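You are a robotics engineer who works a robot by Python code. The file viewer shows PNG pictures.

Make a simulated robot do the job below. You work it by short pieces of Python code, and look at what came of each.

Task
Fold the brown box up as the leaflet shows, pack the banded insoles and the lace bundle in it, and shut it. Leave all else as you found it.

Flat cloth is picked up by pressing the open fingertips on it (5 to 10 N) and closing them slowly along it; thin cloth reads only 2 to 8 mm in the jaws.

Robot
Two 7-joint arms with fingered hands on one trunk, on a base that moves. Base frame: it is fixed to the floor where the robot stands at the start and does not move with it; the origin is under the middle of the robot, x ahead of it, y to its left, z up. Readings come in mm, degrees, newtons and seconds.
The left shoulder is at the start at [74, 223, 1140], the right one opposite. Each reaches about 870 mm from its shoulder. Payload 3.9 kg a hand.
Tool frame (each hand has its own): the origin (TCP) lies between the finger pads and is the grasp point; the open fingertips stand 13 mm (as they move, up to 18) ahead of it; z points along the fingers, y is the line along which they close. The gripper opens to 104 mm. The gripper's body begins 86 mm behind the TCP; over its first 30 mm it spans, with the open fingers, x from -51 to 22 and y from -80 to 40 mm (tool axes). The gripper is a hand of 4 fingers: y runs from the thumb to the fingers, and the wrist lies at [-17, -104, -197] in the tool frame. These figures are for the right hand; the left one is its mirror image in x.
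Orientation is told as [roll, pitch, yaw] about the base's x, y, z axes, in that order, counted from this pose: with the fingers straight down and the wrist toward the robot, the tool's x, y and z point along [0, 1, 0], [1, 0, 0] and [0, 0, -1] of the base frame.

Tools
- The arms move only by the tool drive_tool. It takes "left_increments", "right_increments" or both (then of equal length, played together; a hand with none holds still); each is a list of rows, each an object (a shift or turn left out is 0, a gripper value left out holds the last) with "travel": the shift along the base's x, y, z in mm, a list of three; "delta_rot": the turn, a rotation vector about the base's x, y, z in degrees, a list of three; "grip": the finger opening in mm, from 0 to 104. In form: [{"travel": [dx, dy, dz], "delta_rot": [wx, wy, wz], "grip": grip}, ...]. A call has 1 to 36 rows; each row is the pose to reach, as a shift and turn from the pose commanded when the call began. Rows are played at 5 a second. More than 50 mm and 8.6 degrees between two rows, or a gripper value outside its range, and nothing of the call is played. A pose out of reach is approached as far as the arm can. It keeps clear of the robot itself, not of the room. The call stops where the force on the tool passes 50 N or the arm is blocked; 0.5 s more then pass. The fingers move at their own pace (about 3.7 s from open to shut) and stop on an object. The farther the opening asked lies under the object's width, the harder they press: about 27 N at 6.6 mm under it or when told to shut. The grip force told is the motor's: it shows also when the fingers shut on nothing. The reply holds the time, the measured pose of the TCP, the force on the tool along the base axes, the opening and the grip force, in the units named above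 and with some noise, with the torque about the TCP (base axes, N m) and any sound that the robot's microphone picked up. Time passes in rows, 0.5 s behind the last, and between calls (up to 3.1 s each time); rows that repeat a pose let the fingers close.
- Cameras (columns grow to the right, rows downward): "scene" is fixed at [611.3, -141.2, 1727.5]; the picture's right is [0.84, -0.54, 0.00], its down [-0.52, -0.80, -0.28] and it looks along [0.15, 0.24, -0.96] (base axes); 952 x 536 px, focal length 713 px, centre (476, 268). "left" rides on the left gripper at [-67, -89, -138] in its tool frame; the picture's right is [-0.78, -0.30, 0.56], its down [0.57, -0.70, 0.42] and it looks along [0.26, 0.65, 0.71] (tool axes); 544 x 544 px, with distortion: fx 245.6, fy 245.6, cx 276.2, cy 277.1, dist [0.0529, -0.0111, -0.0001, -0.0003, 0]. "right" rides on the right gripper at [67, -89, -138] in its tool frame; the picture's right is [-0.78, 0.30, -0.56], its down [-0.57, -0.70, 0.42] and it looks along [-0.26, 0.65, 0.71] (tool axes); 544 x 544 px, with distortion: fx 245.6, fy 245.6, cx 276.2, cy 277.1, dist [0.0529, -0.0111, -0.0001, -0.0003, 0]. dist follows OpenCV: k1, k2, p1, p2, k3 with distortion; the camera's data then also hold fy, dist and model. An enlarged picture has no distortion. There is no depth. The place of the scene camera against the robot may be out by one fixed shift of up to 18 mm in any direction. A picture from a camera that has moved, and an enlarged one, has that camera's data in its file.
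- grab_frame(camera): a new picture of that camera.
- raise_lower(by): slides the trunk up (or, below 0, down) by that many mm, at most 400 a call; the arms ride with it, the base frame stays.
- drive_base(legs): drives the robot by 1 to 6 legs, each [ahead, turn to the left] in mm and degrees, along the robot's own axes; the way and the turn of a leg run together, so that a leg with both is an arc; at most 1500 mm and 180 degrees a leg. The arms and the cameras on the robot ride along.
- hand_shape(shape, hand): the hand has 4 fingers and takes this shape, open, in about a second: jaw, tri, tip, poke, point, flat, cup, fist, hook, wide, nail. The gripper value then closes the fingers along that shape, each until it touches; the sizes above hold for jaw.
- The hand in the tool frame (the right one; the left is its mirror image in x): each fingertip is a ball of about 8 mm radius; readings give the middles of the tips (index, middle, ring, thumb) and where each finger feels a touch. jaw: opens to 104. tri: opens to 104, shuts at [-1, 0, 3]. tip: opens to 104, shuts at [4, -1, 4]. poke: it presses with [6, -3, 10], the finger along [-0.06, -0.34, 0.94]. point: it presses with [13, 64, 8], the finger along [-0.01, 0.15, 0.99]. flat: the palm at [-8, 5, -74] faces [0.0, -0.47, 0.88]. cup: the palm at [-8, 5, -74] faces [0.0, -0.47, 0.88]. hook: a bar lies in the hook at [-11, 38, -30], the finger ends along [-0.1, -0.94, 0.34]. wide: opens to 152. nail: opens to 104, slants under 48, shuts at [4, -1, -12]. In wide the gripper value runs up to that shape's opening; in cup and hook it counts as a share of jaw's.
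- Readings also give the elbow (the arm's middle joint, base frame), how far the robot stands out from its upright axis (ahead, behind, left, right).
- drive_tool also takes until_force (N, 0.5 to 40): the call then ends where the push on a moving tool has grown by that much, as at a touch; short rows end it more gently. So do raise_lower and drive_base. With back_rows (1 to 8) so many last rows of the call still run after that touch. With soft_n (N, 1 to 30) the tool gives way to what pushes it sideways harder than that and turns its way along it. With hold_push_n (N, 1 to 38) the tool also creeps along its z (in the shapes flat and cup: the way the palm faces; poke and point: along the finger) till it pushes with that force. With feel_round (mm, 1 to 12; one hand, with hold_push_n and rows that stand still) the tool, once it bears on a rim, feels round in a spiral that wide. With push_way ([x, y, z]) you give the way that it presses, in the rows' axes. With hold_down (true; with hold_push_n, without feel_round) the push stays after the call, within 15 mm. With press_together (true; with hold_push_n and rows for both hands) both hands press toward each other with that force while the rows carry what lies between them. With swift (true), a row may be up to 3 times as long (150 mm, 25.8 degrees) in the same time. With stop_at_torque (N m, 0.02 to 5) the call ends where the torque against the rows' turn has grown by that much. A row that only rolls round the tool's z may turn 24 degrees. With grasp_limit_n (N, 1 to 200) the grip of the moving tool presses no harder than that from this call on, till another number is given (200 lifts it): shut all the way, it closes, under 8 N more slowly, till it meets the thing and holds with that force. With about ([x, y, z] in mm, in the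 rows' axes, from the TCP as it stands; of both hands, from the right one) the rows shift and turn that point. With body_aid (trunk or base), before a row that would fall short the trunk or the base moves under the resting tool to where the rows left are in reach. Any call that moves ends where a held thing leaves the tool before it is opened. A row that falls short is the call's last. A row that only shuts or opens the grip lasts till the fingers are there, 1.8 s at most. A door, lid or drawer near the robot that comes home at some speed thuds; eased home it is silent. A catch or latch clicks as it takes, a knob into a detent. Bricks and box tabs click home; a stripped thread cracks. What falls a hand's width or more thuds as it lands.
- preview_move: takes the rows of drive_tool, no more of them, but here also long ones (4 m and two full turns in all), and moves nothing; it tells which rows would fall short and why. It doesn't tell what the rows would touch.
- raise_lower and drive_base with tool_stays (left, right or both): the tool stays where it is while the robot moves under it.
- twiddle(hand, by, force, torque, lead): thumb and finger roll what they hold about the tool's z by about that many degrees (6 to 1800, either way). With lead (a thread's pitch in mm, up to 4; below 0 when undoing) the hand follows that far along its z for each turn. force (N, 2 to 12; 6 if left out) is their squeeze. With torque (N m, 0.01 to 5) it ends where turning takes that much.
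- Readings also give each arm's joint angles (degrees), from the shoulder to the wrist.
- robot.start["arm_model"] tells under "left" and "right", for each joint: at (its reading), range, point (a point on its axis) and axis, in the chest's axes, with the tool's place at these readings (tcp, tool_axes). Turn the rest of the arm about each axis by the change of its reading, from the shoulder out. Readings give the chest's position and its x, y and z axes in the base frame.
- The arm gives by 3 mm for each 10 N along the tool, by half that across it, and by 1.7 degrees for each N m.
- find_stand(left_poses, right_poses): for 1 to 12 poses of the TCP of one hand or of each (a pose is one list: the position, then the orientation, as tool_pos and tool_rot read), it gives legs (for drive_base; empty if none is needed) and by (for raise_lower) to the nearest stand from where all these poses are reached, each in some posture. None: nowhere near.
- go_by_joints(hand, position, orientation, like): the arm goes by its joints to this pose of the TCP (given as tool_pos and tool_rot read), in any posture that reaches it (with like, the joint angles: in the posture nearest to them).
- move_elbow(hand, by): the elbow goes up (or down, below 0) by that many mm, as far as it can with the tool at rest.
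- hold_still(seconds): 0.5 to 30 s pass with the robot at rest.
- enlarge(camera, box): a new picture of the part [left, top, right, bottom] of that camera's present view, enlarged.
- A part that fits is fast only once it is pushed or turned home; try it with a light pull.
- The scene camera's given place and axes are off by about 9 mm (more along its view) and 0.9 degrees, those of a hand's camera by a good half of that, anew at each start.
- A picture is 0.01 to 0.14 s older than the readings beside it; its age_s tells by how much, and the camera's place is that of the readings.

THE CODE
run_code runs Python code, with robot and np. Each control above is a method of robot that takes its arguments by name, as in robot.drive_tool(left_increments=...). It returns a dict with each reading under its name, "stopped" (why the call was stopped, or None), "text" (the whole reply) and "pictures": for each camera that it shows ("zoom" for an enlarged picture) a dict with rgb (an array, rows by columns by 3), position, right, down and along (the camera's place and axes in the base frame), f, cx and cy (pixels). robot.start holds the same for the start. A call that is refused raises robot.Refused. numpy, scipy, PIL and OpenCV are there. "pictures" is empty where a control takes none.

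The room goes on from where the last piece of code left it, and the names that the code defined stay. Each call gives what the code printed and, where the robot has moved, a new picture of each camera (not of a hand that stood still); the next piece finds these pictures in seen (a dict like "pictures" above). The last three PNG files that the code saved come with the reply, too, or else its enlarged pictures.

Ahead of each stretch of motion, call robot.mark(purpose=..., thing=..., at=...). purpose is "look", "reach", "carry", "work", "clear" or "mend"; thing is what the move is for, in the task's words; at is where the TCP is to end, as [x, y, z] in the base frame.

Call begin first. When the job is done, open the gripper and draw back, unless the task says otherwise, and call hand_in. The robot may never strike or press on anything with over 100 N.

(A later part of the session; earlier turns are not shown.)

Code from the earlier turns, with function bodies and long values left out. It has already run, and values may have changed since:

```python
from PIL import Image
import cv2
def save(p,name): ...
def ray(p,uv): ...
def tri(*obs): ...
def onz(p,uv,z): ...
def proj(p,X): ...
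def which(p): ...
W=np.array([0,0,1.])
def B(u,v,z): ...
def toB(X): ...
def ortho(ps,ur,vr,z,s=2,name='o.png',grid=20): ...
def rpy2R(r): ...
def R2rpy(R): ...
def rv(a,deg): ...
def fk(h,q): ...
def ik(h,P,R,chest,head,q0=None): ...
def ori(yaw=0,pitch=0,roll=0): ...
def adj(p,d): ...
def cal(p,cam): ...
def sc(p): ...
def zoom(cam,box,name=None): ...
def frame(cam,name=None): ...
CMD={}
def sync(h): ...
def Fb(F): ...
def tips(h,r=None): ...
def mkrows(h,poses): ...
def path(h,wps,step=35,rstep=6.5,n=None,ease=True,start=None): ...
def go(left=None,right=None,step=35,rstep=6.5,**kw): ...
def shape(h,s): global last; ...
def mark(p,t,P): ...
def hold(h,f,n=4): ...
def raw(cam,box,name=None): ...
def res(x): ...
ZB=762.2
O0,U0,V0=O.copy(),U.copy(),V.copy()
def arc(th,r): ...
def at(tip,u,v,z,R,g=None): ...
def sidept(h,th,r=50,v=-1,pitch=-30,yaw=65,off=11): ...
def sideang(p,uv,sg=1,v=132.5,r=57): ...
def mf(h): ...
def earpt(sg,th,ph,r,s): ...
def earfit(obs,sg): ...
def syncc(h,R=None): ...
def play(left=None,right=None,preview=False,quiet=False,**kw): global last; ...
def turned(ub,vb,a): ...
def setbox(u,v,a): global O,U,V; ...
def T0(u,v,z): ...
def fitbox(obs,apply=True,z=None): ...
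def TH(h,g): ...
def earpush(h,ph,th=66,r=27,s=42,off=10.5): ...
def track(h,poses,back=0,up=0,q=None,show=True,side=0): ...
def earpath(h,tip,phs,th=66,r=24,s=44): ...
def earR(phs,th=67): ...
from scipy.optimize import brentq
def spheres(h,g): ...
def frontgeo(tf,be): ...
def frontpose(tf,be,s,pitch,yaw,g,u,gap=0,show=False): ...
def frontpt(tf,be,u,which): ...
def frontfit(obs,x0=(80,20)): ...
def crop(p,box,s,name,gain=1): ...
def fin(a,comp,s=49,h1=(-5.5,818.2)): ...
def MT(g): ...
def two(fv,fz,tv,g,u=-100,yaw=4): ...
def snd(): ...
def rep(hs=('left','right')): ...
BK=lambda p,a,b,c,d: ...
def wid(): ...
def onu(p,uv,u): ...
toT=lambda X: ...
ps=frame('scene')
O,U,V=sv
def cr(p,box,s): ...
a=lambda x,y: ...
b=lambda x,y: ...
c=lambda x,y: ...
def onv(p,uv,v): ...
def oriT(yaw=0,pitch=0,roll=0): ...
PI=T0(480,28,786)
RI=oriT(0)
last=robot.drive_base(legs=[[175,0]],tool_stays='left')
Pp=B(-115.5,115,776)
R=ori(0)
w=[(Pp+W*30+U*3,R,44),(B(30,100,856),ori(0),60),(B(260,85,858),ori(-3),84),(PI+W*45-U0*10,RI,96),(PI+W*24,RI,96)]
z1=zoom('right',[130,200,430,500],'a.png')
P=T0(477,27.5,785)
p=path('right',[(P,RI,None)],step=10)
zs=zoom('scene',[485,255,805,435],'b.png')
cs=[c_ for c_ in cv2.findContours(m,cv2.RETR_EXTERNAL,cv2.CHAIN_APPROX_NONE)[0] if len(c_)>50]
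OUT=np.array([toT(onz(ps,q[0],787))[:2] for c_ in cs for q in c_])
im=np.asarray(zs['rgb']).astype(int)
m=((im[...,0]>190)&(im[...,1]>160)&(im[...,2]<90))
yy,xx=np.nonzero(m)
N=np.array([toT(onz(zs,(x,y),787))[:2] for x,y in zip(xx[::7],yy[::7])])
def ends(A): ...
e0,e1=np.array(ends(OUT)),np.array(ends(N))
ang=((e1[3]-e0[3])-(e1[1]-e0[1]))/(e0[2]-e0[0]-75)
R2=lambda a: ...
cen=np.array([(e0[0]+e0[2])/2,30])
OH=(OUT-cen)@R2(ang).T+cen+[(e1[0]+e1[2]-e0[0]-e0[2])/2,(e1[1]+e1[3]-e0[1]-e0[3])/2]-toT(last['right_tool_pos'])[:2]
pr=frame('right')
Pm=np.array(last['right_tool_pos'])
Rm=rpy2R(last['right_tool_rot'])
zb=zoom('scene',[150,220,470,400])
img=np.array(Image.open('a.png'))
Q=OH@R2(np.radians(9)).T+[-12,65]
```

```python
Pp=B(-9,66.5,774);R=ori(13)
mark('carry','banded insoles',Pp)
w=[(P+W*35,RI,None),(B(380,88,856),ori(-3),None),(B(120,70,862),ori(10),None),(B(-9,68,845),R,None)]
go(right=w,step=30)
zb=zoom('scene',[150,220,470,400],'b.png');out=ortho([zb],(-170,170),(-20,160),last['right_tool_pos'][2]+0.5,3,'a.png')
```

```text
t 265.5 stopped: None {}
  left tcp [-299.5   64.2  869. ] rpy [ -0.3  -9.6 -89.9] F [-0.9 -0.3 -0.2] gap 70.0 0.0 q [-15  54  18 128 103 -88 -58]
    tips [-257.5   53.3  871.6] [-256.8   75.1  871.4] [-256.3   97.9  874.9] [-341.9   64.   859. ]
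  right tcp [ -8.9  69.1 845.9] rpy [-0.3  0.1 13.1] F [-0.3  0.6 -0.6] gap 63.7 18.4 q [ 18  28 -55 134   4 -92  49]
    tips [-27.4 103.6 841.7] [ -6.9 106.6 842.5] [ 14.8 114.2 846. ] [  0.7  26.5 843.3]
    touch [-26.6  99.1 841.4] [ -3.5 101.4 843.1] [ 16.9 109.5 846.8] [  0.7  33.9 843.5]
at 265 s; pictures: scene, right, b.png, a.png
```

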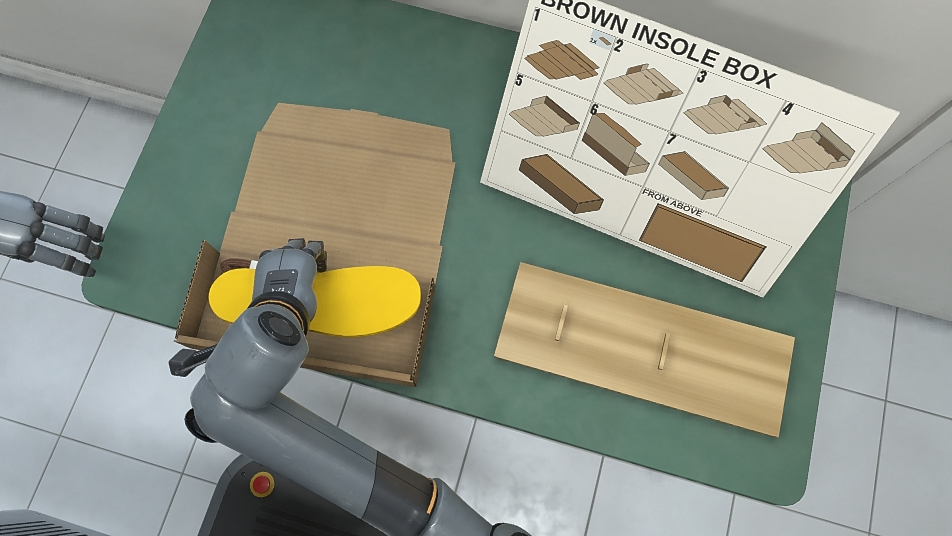

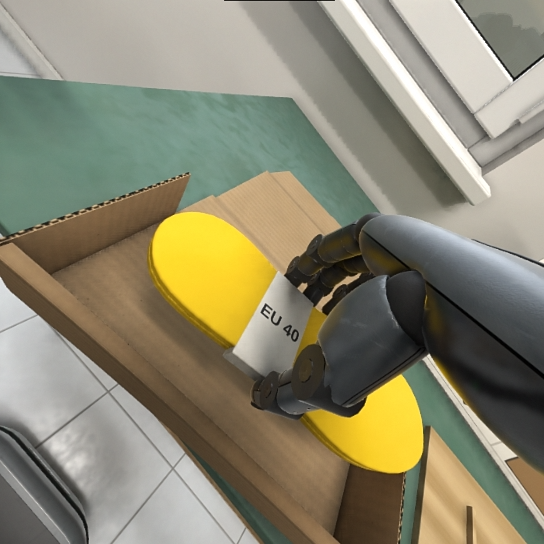

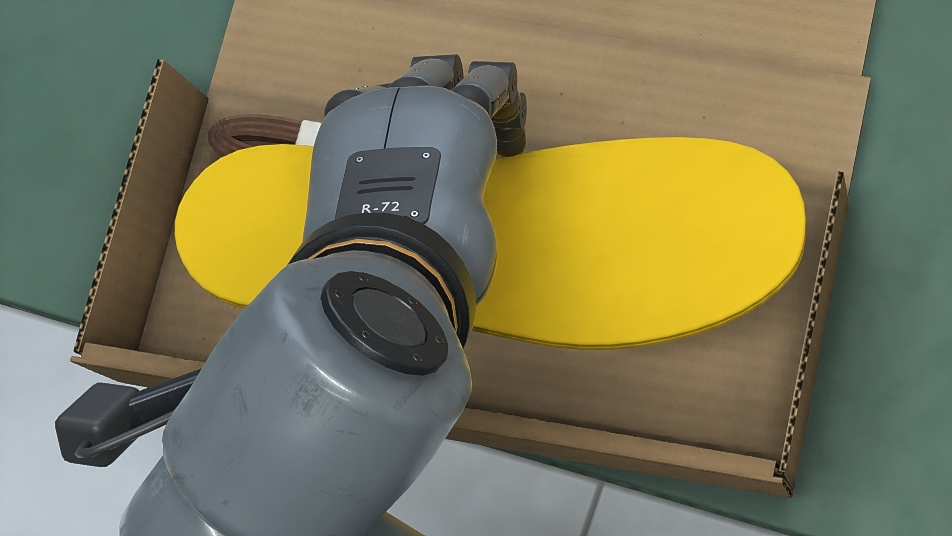

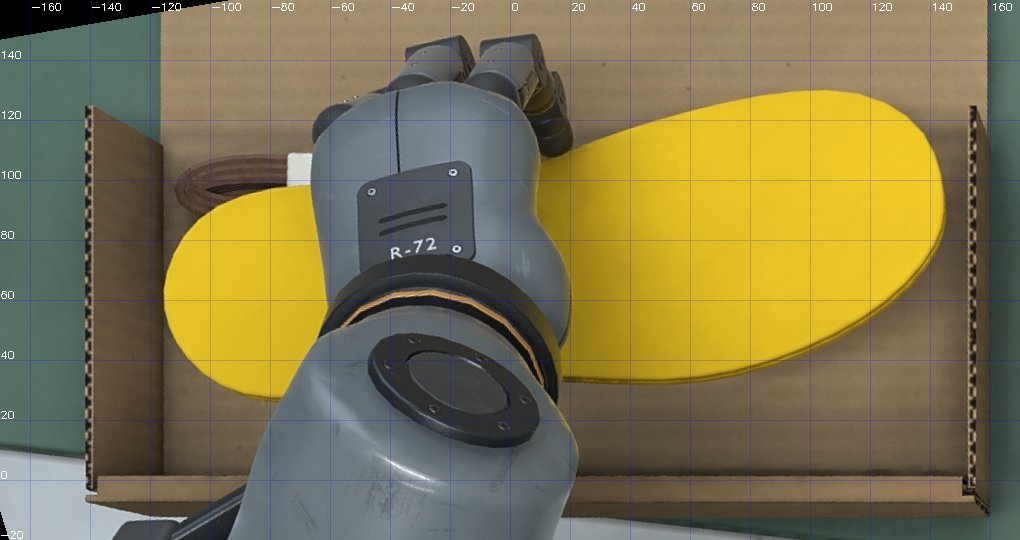

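```python
Pp=B(-10.5,64.5,773.5)
go(right=[(B(-10.5,65.5,800),R,None),(Pp+W*7,R,None)],step=18,quiet=True)
play(right=[(Pp+W*d,R,None) for d in (4.5,2,0)],until_force=3)
zb=zoom('scene',[150,220,470,400],'b.png');z1=zoom('right',[130,180,400,450],'a.png')
```

```text
t 268.1 stopped: stopped in row 3 (right hand): the force on the tool changed by as much as was asked; the commanded pose now lies on the row's line, as far along as the tool got {}
  left tcp [-299.7   64.1  868.9] rpy [ -0.1  -9.7 -89.8] F [ 0.5 -0.4 -0.3] gap 70.0 0.1 q [-15  53  18 128 103 -88 -58]
    tips [-257.6   53.3  871.5] [-256.9   75.1  871.4] [-256.5   97.8  875. ] [-342.    63.8  858.8]
  right tcp [-10.9  64.8 774.8] rpy [-0.4  0.  13.1] F [ 0.1 -0.3  0.6] gap 64.3 18.3 q [ 13  31 -60 126  -2 -80  51]
    tips [-29.4  99.3 770.6] [ -7.7 102.5 772.8] [ 12.8 109.9 775. ] [ -1.3  22.2 772.1]
    touch [-29.   95.9 769.4] [ -5.7  96.6 771.9] [ 13.9 104.6 774.8] [ -1.5  28.8 771.6]
at 268 s; pictures: scene, right, b.png, a.png
```

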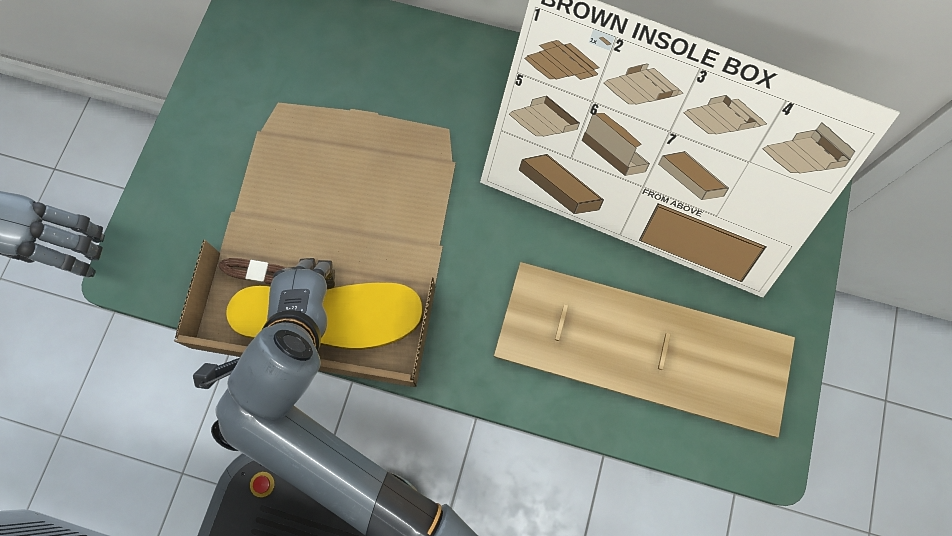

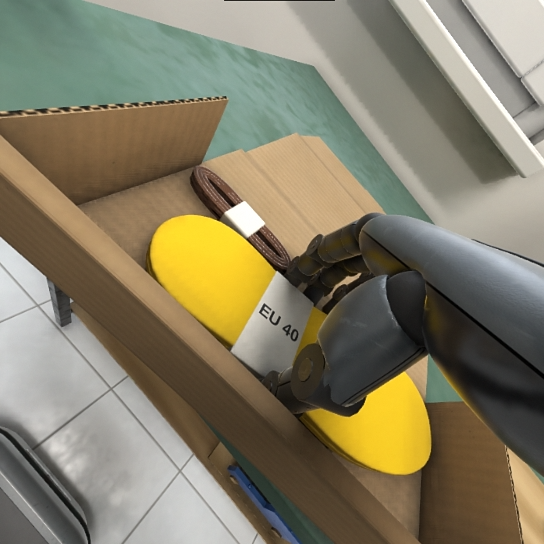

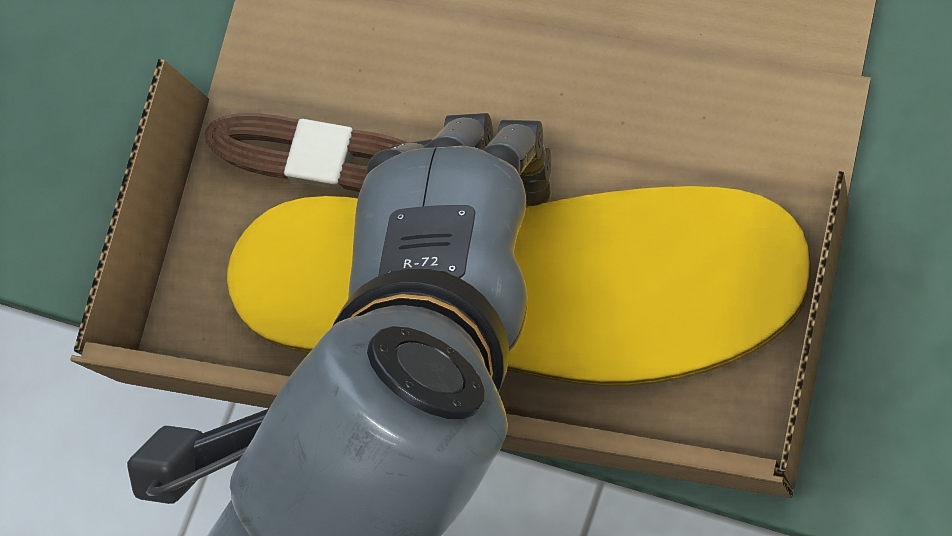

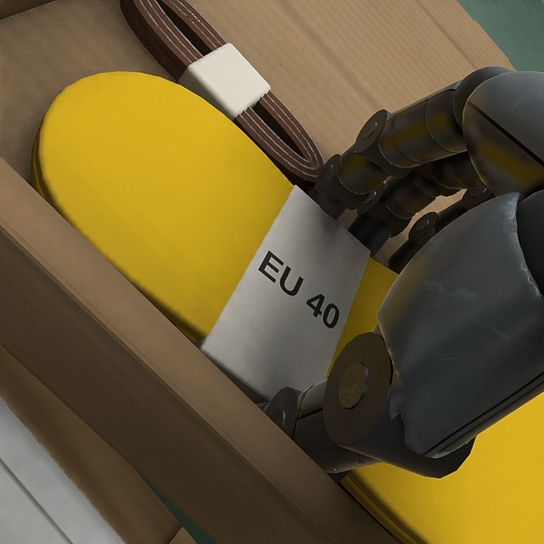

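```python
Pc=CMD['right'][0].copy();print(toB(Pc))
mark('clear','banded insoles',Pc+W*70)
play(right=[(Pc+W*1,R,75)],quiet=True,grasp_limit_n=200)
T104=np.array([-11,60,4.])
Rh=ori(-3,12);wr=[(Pc+W*22+U*3+V*1,R,75),(Pc+W*62+V*25,ori(11,0),84),at(T104,-25,330,835,ori(0,8),104),at(T104,-24,410,812,Rh,104)]
RLp=ori(-90,-12);wl=[(B(-290,66,868),None,70),(B(-175,50,858),ori(-90,-12),36),(B(-151,48,830),RLp,24),(B(-150.5,48,801),RLp,18)]
go(left=wl,right=wr,preview=True)
mark('reach','tuck flap of the brown box',wr[-1][0])
go(left=wl,right=wr)
zb=zoom('scene',[150,220,470,400],'b.png')
```

```text
[-10.5  64.4 774.7]
preview: ['every row is in reach']
t 271.9 stopped: None {}
  left tcp [-149.8   47.7  803.2] rpy [  0.1 -11.8 -90. ] F [ 0.1 -0.6 -0.3] gap 21.7 15.7 q [ -8  48 -12 134  80 -70 -47]
    tips [-134.7   39.6  803.4] [-131.3   58.7  803.8] [-132.9   77.8  807. ] [-165.7   47.   798.1]
  right tcp [-38.  352.8 830.1] rpy [ 0.  12.1 -2.9] F [ 0.1 -0.1  0. ] gap 94.5 0.1 q [ 66   4 -51  50  36 -74  48]
    tips [-47.  410.  814.9] [-23.8 409.3 813.8] [  0.1 408.3 817. ] [-41.5 294.4 841.9]
at 273 s; pictures: scene, right, left, b.png
```

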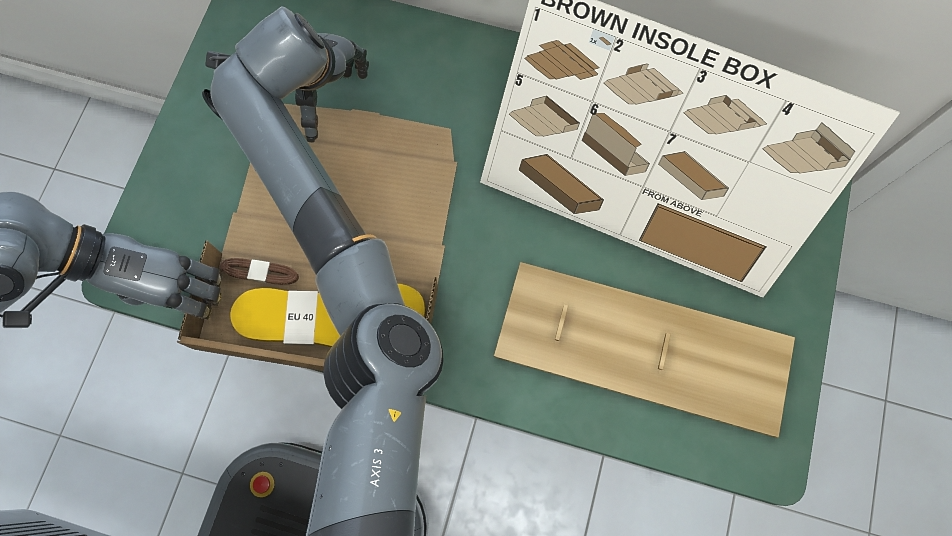

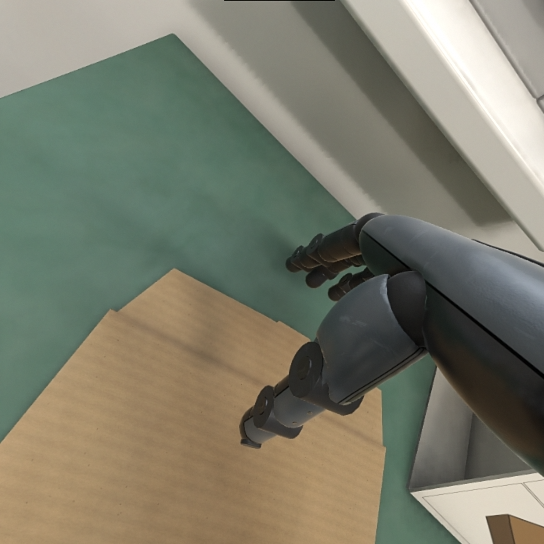

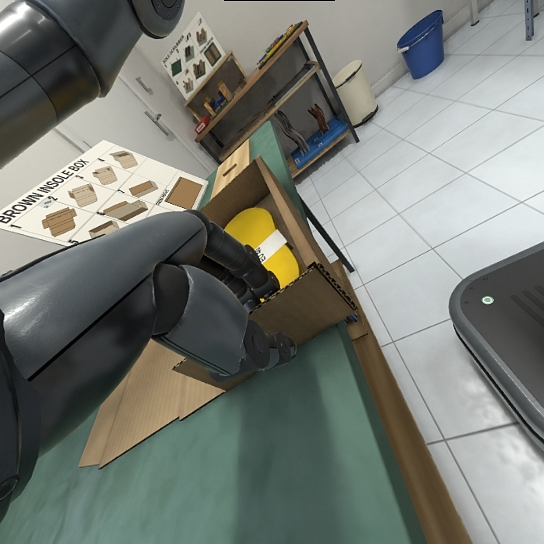

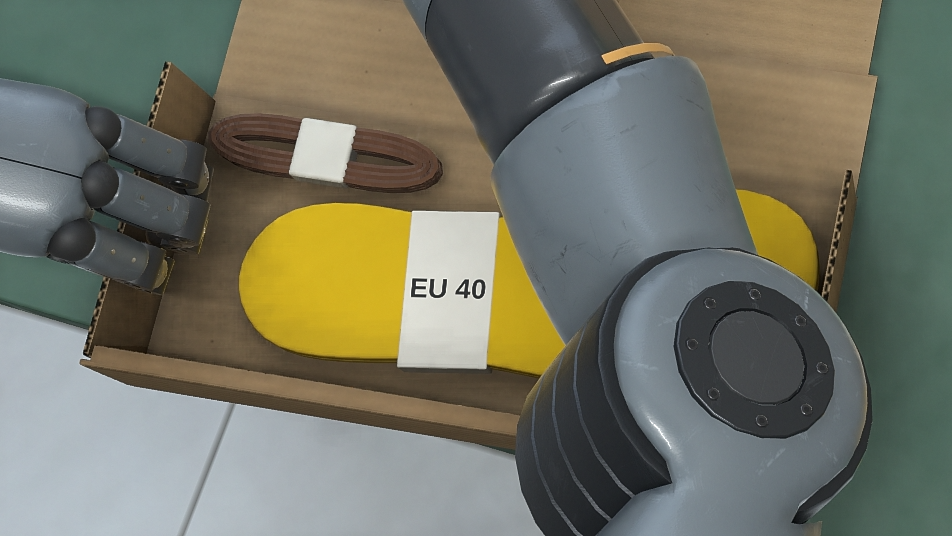

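```python
zb2=zoom('scene',[200,85,480,275],'a.png');z1=zoom('right',[80,200,400,520],'c.png')
print(last['text'])
```

```text
clock: 271.9
left_tool_pos: [427.9, 247.8, 803.2]
left_tool_rot: [0.1, -11.8, -42.8]
left_ft_force: [-0.3, -0.5, -0.3]
left_ft_torque: [-0.02, -0.01, -0.02]
left_finger_gap: 21.7
left_grasp_force: 15.7
left_shape: jaw
left_fingertips: [[-8.1, 14.8, 2.9], [11.0, 18.2, 3.2], [30.1, 17.3, -0.2], [-0.7, -16.6, 1.7]]
left_joint angles: [-7.9, 47.8, -12.4, 134.2, 80.4, -70.1, -47.1]
left_elbow: [-8.0, 269.4, 940.9]
right_tool_pos: [717.2, 395.7, 830.1]
right_tool_rot: [0.0, 12.1, 44.3]
right_ft_force: [0.0, -0.1, 0.0]
right_ft_torque: [-0.05, 0.0, -0.03]
right_finger_gap: 94.5
right_grasp_force: 0.1
right_shape: jaw
right_fingertips: [[11.9, 58.6, 3.0], [-11.3, 59.3, 4.0], [-35.2, 58.8, 0.8], [0.5, -59.7, 0.7]]
right_joint angles: [66.4, 4.2, -50.6, 49.5, 35.5, -73.7, 47.7]
right_elbow: [599.0, 2.5, 1038.8]
left joints allow a turn about the tool's z of: [180.0, -40.0]
right joints allow a turn about the tool's z of: [30.0, -50.0]
trunk travel left (down, up): [-592.0, 348.0]
robot x, y, heading: [227.4, -104.5, 40.4]
stands out: [779.0, 243.0, 513.0, 292.0]
chest position: [229.2, -101.8, 1138.7]
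chest axes: [[0.7625, 0.6469, 0.0001], [-0.6469, 0.7625, 0.0003], [0.0001, -0.0003, 1.0]]
at 276 s; pictures: a.png, c.png
```

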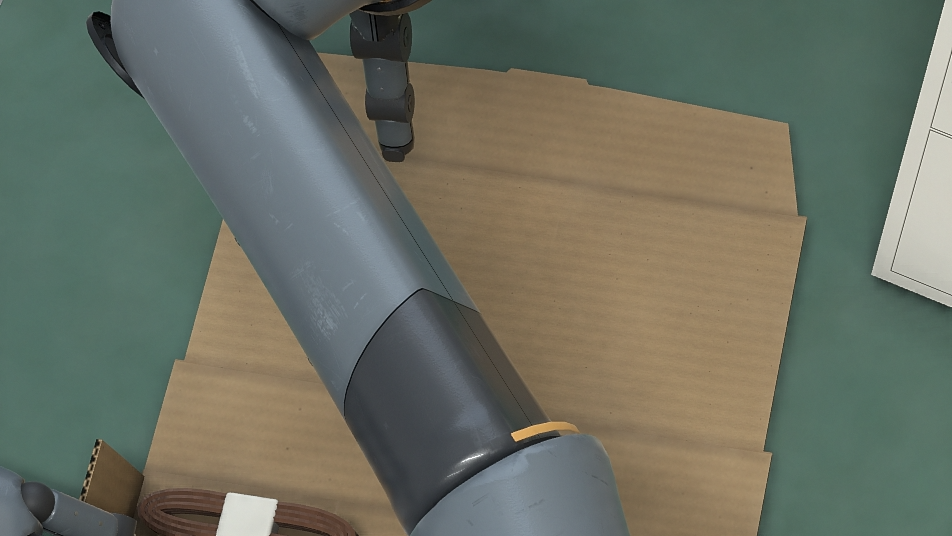

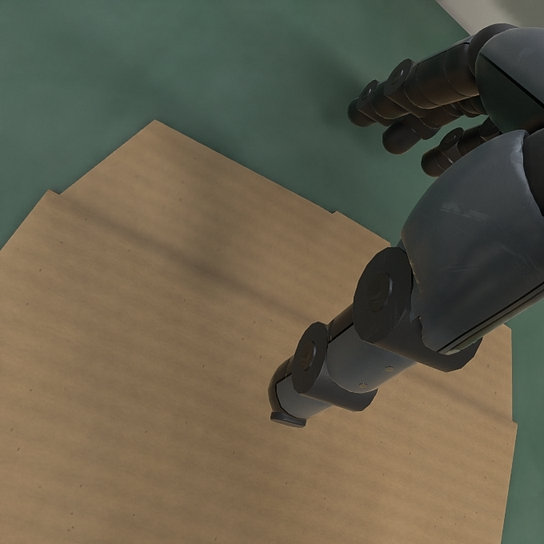

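```python
fitbox([(zb2,(806.5,217),(146.5,322)),(zb2,(175,359.5),(-151,194)),(zb2,(772,452.5),(151,194))])
for uv in ((49,189),(155,120),(336,211),(332,214),(517,423)): print(toB(onz(z1,uv,ZB)))
for uv in ((511,68.5),(585,79),(789,123)): print(toB(onz(zb2,uv,ZB)))
Pg=B(-151,52,799.5);RLp=ori(-90,-10)
mark('reach','side wall of the brown box',Pg)
play(left=path('left',[(Pg,RLp,None)],step=6)+[(Pg,RLp,0)]*2)
def boxmove(P,R,roll,yaw,piv):
    M=rv(W,yaw)@rv(V,roll) if yaw else rv(V,roll);return (piv+M@(P-piv),M@R,None)
piv=B(152,140,759.2)
w=[boxmove(Pg,RLp,1.5,-0.5,piv),boxmove(Pg,RLp,6.3,-5.2,piv)]
print(toB(w[-1][0]))
mark('work','brown box',w[-1][0])
go(left=w,step=8,rstep=2)
zb2=zoom('scene',[200,85,480,275],'a.png');z1=zoom('right',[80,200,400,520],'c.png')
```

```text
box shift [4.3 0.3] turn 0.37 res [0.3 0.3 0.3]
[-145.5  322.7  762.2]
[-126.7  372.6  762.2]
[-18.4 380.4 762.2]
[-20.  377.6 762.2]
[149.4 322.1 762.2]
[-19.7 379.8 762.2]
[ 19.6 380.1 762.2]
[128.8 372.6 762.2]
t 278.2 stopped: None {'left_mean force': [-0.1, -0.46, 0.16], 'right_mean force': [0.15, -0.16, 0.22]}
  left tcp [-150.8   52.1  800.6] rpy [  0.2 -10.1 -89.9] F [-0.2 -0.6  0. ] gap 0.2 27.4 q [ -6  48 -14 134  78 -70 -45]
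    tips [-144.2   45.3  797.6] [-142.9   62.6  799.8] [-143.    82.5  801.1] [-157.1   52.8  796.2]
    touch [-148.4   45.   798.6] [-147.9   63.8  799.7] [-148.4   81.9  801. ] [-151.6   52.5  796. ]
  right tcp [-39.8 353.1 829.5] rpy [ 0.  12.  -3.3] F [ 0.8 -0.5 -0.4] gap 94.5 0.1 q [ 66   4 -51  49  35 -74  48]
    tips [-48.4 410.4 814.4] [-25.2 409.5 813.3] [ -1.4 408.3 816.5] [-43.6 294.7 841.2]
[-151.5   79.3  832.5]
t 280.3 stopped: None {}
  left tcp [-152.3   79.3  833.8] rpy [ -0.1  -3.5 -95.1] F [-0.3  0.9 -0.7] gap 0.2 27.6 q [  6  50 -16 132  81 -79 -41]
    tips [-146.3   71.4  830.2] [-143.7   89.   832. ] [-142.5  108.   834.6] [-159.2   79.6  830.2]
    touch [-151.4   72.7  831. ] [-150.    89.8  832.1] [-148.5  109.3  834.7] [-152.8   80.7  829.5]
  right tcp [-39.8 353.2 829.5] rpy [ 0.  12.  -3.3] F [-0.6  0.5  0.3] gap 94.5 0.1 q [ 66   4 -51  49  35 -74  48]
    tips [-48.5 410.4 814.4] [-25.3 409.6 813.3] [ -1.4 408.4 816.5] [-43.7 294.7 841.2]
at 282 s; pictures: scene, left, a.png, c.png
```

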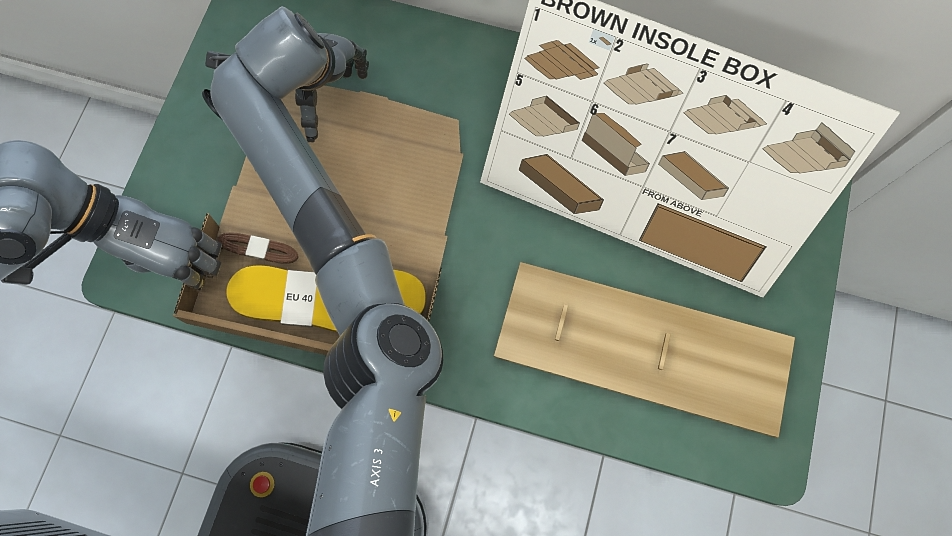

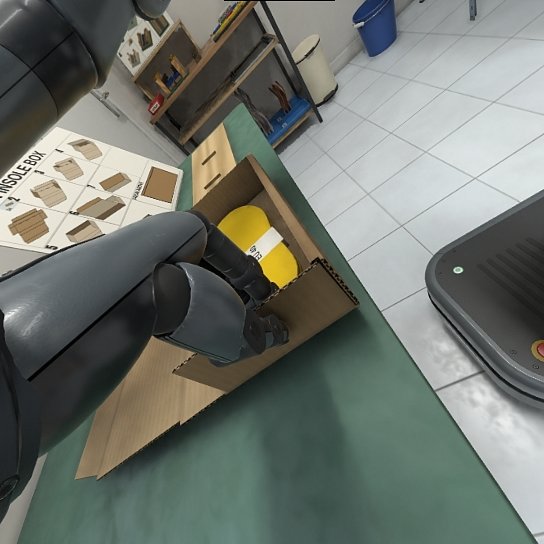

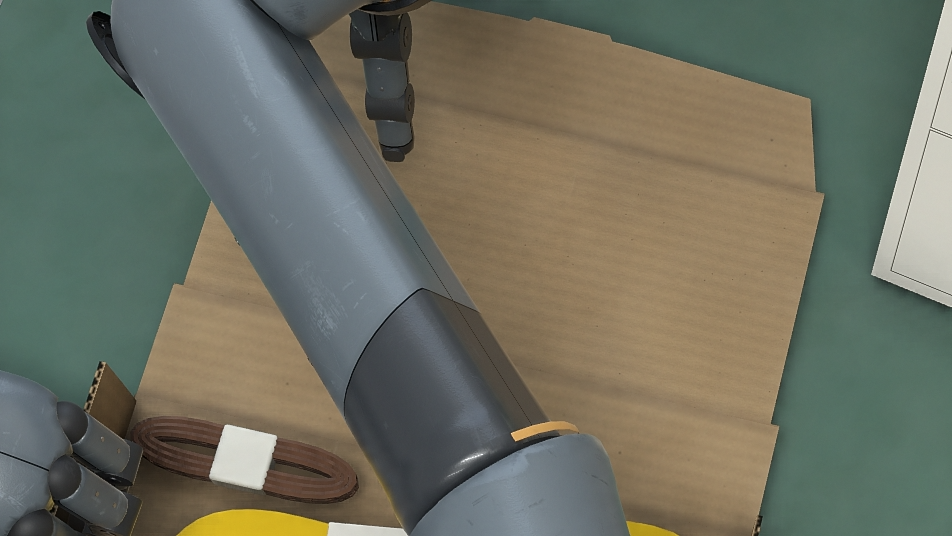

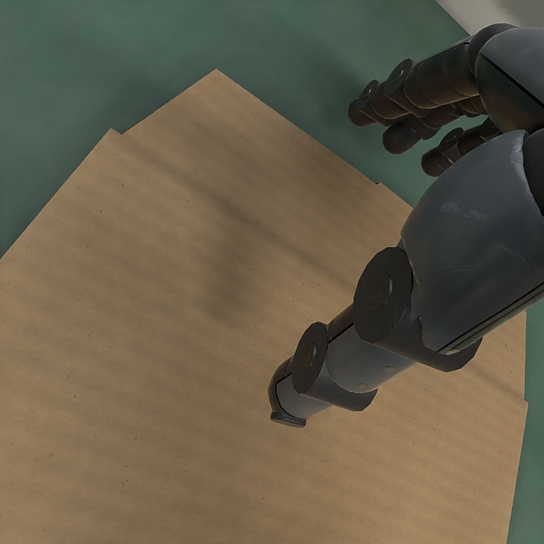

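```python
X,e=tri((zb2,(533,17)),(z1,(381,182)));print('tab left',toB(X),e)
X2,e=tri((zb2,(824,194)),(z1,(528,402)));print('H3 right',toB(X2),e)
print('back wall right',toB(onz(zb2,(778,426.5),ZB)),'tuck right',toB(onz(zb2,(810.5,98),ZB+2.5)),'tuck left',toB(onz(z1,(216,69),792)),'H3 left',toB(onz(z1,(111,127),794)),toB(onz(zb2,(173.5,284),795)))
fitbox([(zb2,(824,194),(146.5,322)),(zb2,(778,426.5),(151,194)),(zb2,(173.5,284),(-149.2,194,795))])
print(toB(X),toT(B(-152,-3.5,760)),toT(B(152,-3.5,760)),toB(CMD['left'][0]))
```

```text
tab left [ -9.1 400.5 783.1] [0.6 0.6]
H3 right [153.6 335.5 764.1] [0.5 0.5]
back wall right [151.7 208.1 762.2] tuck right [137.7 387.3 764.7] tuck left [-116.   399.2  792. ] H3 left [-136.9  350.3  794. ] [-148.4  221.6  795. ]
box shift [-8. 21.] turn -2.63 res [0.3 0.2 0.3]
[-18.4 379.  783.1] [-119.9 -123.9  760. ] [ 183.3 -102.4  760. ] [-146.    51.6  832.5]
at 282 s; pictures: none, as the robot has not moved
```

```python
Rh=ori(2,16);T104=np.array([-11.3,59.3,4.])
mark('reach','tuck flap of the brown box',at(T104,-52,379,773,Rh)[0])
w=[at(T104,-46,396,795,ori(1,15)),at(T104,-52,391,773,Rh)]
go(right=w,step=14,quiet=True)
play(right=[at(T104,-52,v,773,Rh) for v in np.arange(388,371,-2.5)],until_force=3)
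z1=zoom('right',[220,210,380,370],'c.png')
```

```text
t 287.3 stopped: stopped in row 7 (right hand): the force on the tool changed by as much as was asked; the commanded pose now lies on the row's line, as far along as the tool got {}
  left tcp [-146.6   49.6  832.4] rpy [ -0.3  -3.6 -92.5] F [-1.6 -5.1 -1.3] gap 0.2 26.9 q [  6  50 -16 132  81 -79 -41]
    tips [-140.3   42.   828.8] [-138.5   59.7  830.6] [-138.1   78.7  833.1] [-153.5   49.6  828.8]
    touch [-145.2   42.5  830.7] [-145.    60.5  830. ] [-145.    79.7  833.5] [-147.7   50.1  828.1]
  right tcp [-60.8 324.  795. ] rpy [-0.4 15.9  2.1] F [ 1.2  4.9 -0.8] gap 95.6 0.0 q [ 76   5 -75  41  62 -64  49]
    tips [-75.1 378.2 775.6] [-51.7 381.3 775.4] [-28.  382.8 778.8] [-59.5 264.9 810.7]
    touch [-74.7 370.6 786.2] None None None
at 289 s; pictures: scene, right, c.png
```

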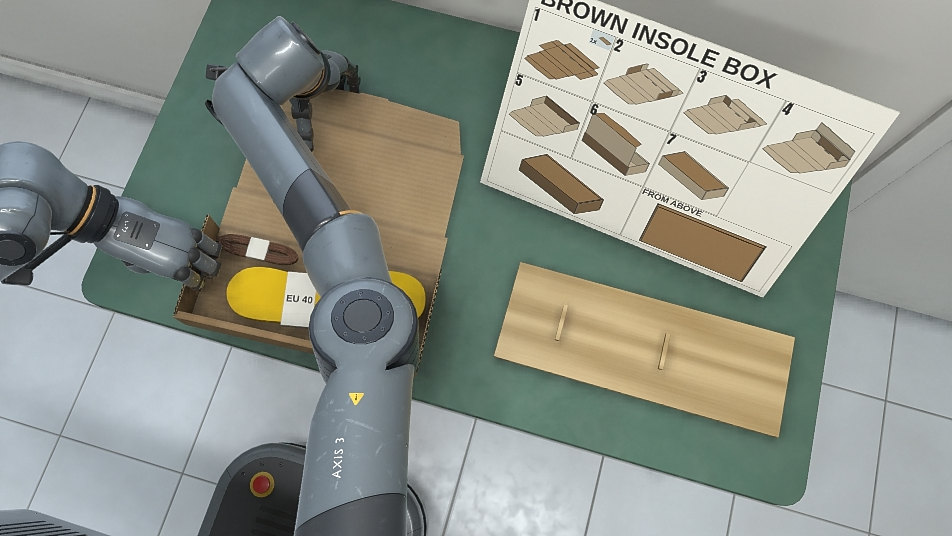

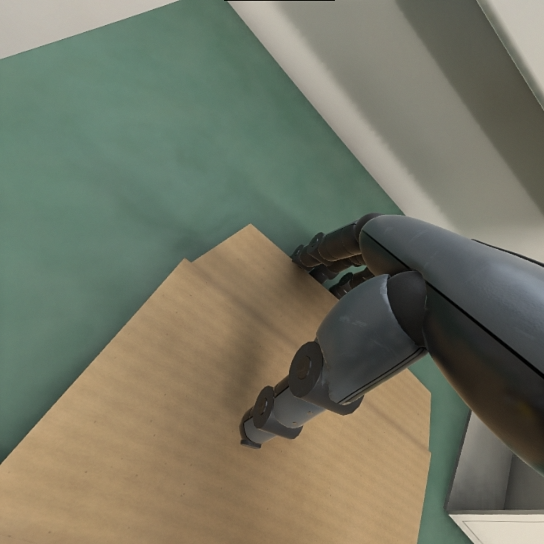

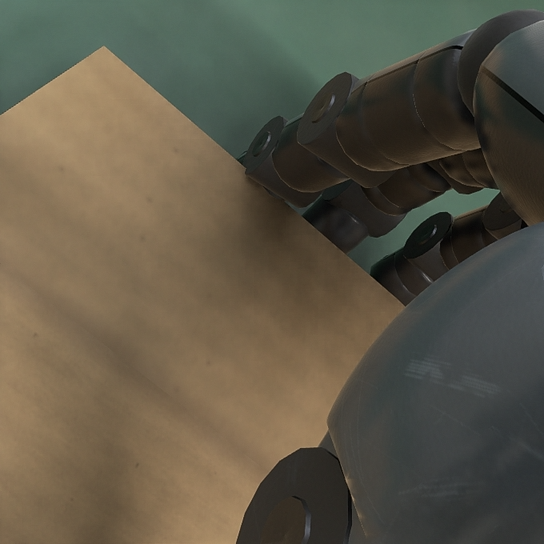

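```python
I104=np.array([11.9,58.6,3.])
Ic=toB(CMD['right'][0]+Rh@I104);print('index cmd',Ic)
Pl0,Rl0=CMD['left'];piv=B(152,140,759.2)
Lp=[];Rp=[]
for s in np.linspace(0,1,7)[1:]:
    Lp.append(boxmove(Pl0,Rl0,-6.3*s,0,piv));h=25.3*s
    Rp.append(at(I104,Ic[0],Ic[1]-(52.5-np.sqrt(52.5**2-h*h))-1.5*s,Ic[2],Rh))
for k,th in enumerate((34,39,45)):
    t=np.radians(th);Lp.append((Lp[5][0]-W*3.3*(k+1),Lp[5][1],None))
    Rp.append(at(I104,Ic[0],Ic[1]-52.5*(1-np.cos(t))-1.5,Ic[2]+52.5*np.sin(t)-25.3-0.5*(k+1),Rh))
mark('work','tuck flap of the brown box',Rp[-1][0])
play(left=Lp,right=Rp)
z1=zoom('right',[150,190,370,410],'c.png')
```

```text
index cmd [-75.5 376.5 774.7]
t 292.7 stopped: None {}
  left tcp [-151.7   47.   799.9] rpy [  0.2 -10.  -92.8] F [ -6.5 -14.   18.5] gap 0.2 27.0 q [  0  48 -15 127  84 -74 -51]
    tips [-145.1   39.4  797. ] [-143.4   57.1  799.1] [-143.2   76.1  801.7] [-157.    47.2  795.4]
    touch [-149.7   40.3  796.2] [-148.9   57.5  798.4] [-147.8   76.8  801. ] [-153.4   47.1  797.8]
  right tcp [-57.9 310.4 808.8] rpy [-0.2 15.2  1.4] F [ 2.2 12.2  1.2] gap 94.0 0.0 q [ 75  11 -74  53  59 -67  55]
    tips [-70.7 367.2 791.5] [-48.1 367.8 789.9] [-24.3 368.9 793.1] [-57.3 251.  823.8]
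    touch [-71.  362.7 800.6] None None None
at 295 s; pictures: scene, right, left, c.png
```

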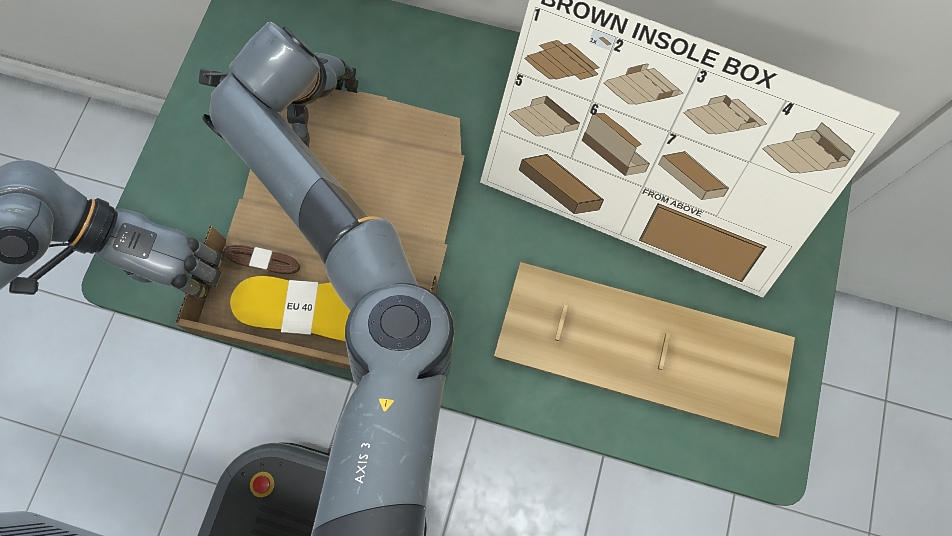

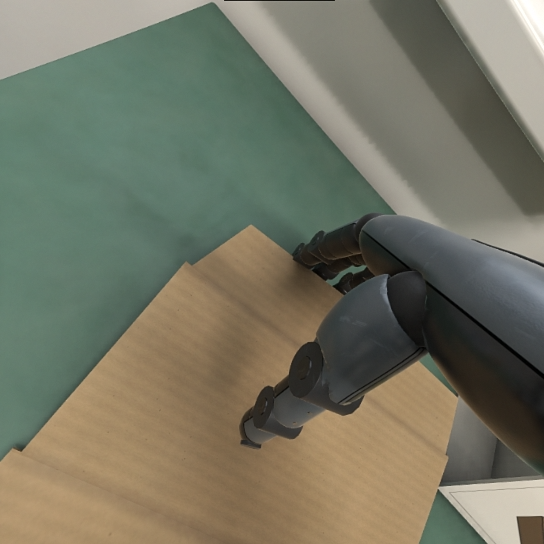

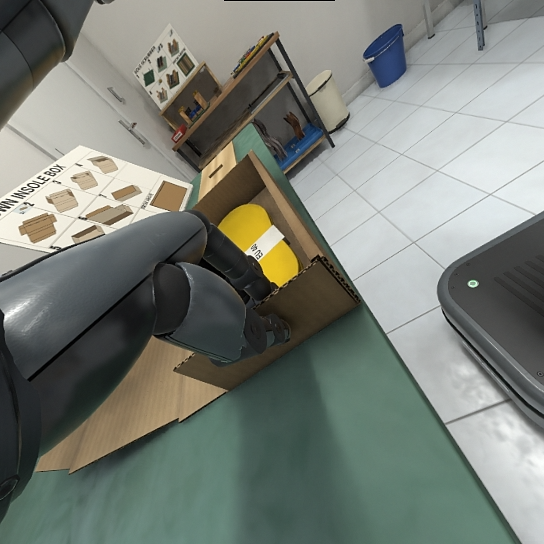

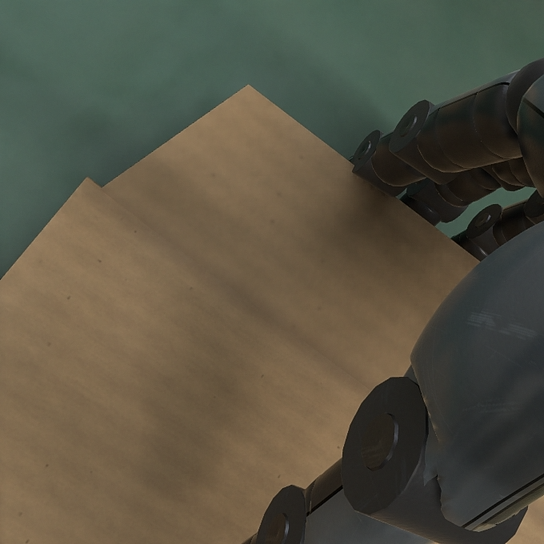

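```python
zb2=zoom('scene',[330,80,650,260],'a.png');z1=zoom('right',[400,370,510,480],'b.png');z3=zoom('left',[20,290,240,510],'c.png');pr=frame('right')
```

```text
at 300 s; pictures: a.png, b.png, c.png
```

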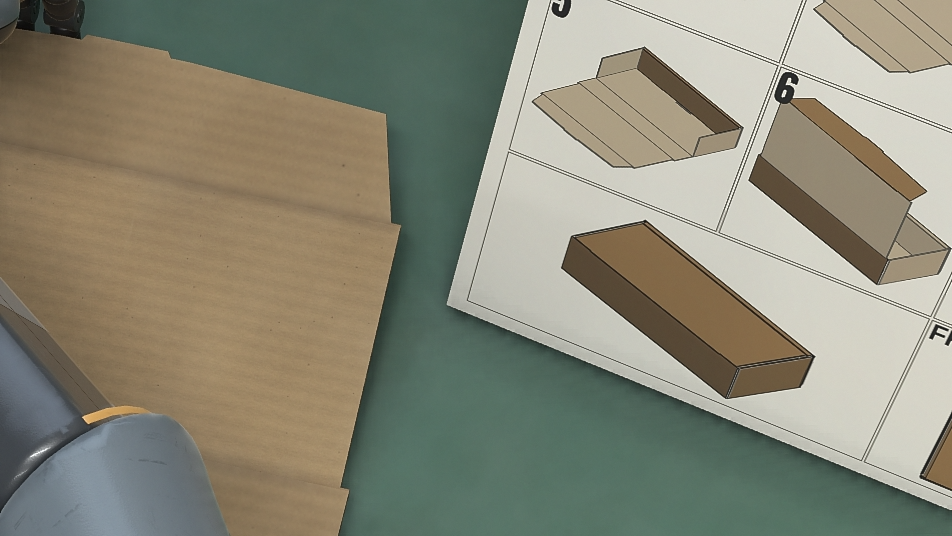

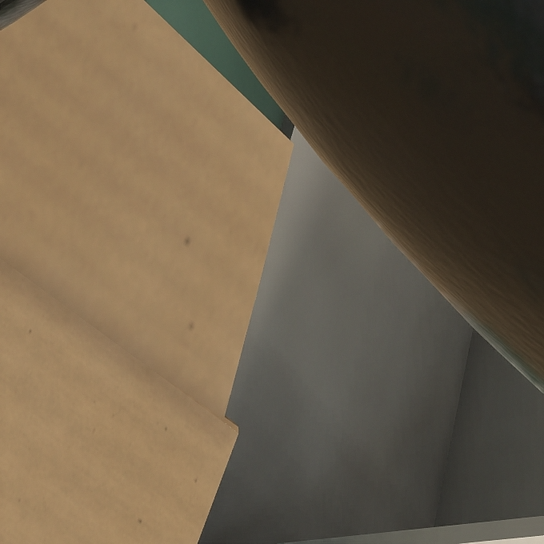

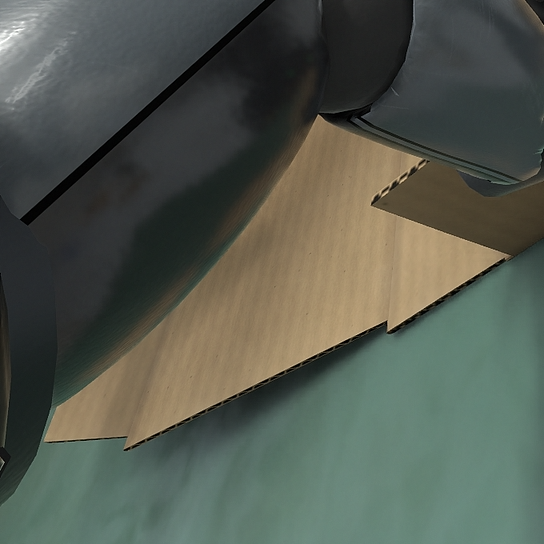

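```python
for nm,o in dict(tipR=[(zb2,(386,113.5)),(z1,(291,140))],H3R=[(zb2,(401,225)),(z1,(238,428))],tipL=[(pr,(251,224.5)),(z3,(44,441))],H3L=[(pr,(185,262)),(z3,(124,447))],H2L=[(pr,(12,448)),(z3,(387,330))]).items():
    X,e=tri(*o);print(nm,toB(X),e)
print('H2R',toB(onz(zb2,(349.5,489),ZB)))
```

```text
tipR [134.7 356.1 802.9] [0.4 0.4]
H3R [152.4 306.9 790.5] [0.3 0.3]
tipL [-120.5  361.6  801.3] [0.7 0.7]
H3L [-140.   312.4  789.1] [1. 1.]
H2L [-147.3  187.5  763.8] [0.9 0.9]
H2R [154.1 182.7 762.2]
at 300 s; pictures: none, as the robot has not moved
```

```python
setbox(0.5,-8.8,-1.0)
C104=np.array([11.9,51.5,-4.5]);TH104=np.array([.5,-59.7,.7])
Cc=toB(CMD['right'][0]+CMD['right'][1]@C104);print('contact cmd',Cc,'touch',toB(np.array(last['right_tool_pos'])+rpy2R(last['right_tool_rot'])@np.array(last['right_touch'][0])))
def edge(lam):
    l=np.radians(lam);h=799.5-760.7-128*np.sin(l);return 194+128*np.cos(l)+np.sqrt(52.5**2-h*h),np.degrees(np.arcsin(h/52.5))-lam
Rp=[at(C104,*Cc,ori(3,p_)) for p_ in (11,5.5,0)]
for lam in (12,10,8,6,4,2,0.5):
    s=(12.3-lam)/12.3;v=Cc[1]+edge(lam)[0]-edge(12.3)[0]+5*s**1.5
    zt=762.2+58*np.tan(np.radians(lam))+9-min(1,s*4)*5
    p_=brentq(lambda p_:toB(at(C104,Cc[0],v,Cc[2],ori(3,p_))[0]+ori(3,p_)@TH104)[2]-zt,-30,20)
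    Rp.append(at(C104,Cc[0],v,Cc[2]-1.5*min(1,s*4),ori(3,p_)));print(lam,edge(lam),round(v,1),round(p_,1),toB(Rp[-1][0]+Rp[-1][1]@TH104))
play(right=Rp)
z1=zoom('right',[130,190,370,430],'c.png')
```

```text
contact cmd [-82.2 362.6 794.3] touch [-78.  370.2 800.6]
12 (np.float64(370.2687291405101), np.float64(1.4230432152301926)) 362.6 -3.1 [-65.  252.6 782.9]
10 (np.float64(369.87089768871346), np.float64(8.401677866338215)) 362.5 -5.9 [-65.  253.2 776.6]
8 (np.float64(368.87753370466305), np.float64(15.561322084038224)) 362.2 -7.6 [-65.  253.4 772.9]
6 (np.float64(367.2341426532983), np.float64(22.959893136802286)) 361.3 -8.7 [-65.1 253.  770.8]
4 (np.float64(364.86183763053384), np.float64(30.67875885614999)) 359.9 -9.8 [-65.1 252.  768.8]
2 (np.float64(361.6398357247383), np.float64(38.840787288475504)) 357.7 -10.9 [-65.1 250.3 766.7]
0.5 (np.float64(358.5497599285139), np.float64(45.37079606636482)) 355.5 -11.7 [-65.1 248.4 765.2]
t 304.3 stopped: None {}
  left tcp [-152.8   53.2  800. ] rpy [  0.3 -10.  -92. ] F [ -3.8 -12.7  17.5] gap 0.2 27.5 q [  0  48 -15 127  84 -74 -51]
    tips [-146.    45.6  797.1] [-144.5   63.4  799.2] [-144.6   82.4  801.8] [-158.1   53.3  795.5]
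    touch [-150.9   46.   795.6] [-150.5   63.7  798.7] [-149.9   83.1  801.8] [-153.8   54.   796.6]
  right tcp [-64.2 310.6 784. ] rpy [ -0.2 -11.8   2.4] F [ 1.6 11.1  7. ] gap 92.8 0.1 q [ 64  22 -84  76  17 -58  88]
    tips [-78.3 368.2 793.4] [-55.6 370.5 793.1] [-32.  369.8 796.3] [-61.6 253.7 770.7]
    touch [-78.4 362.1 795.6] None [-31.7 364.  796. ] [-66.2 246.1 762.3]
at 305 s; pictures: scene, right, c.png
```

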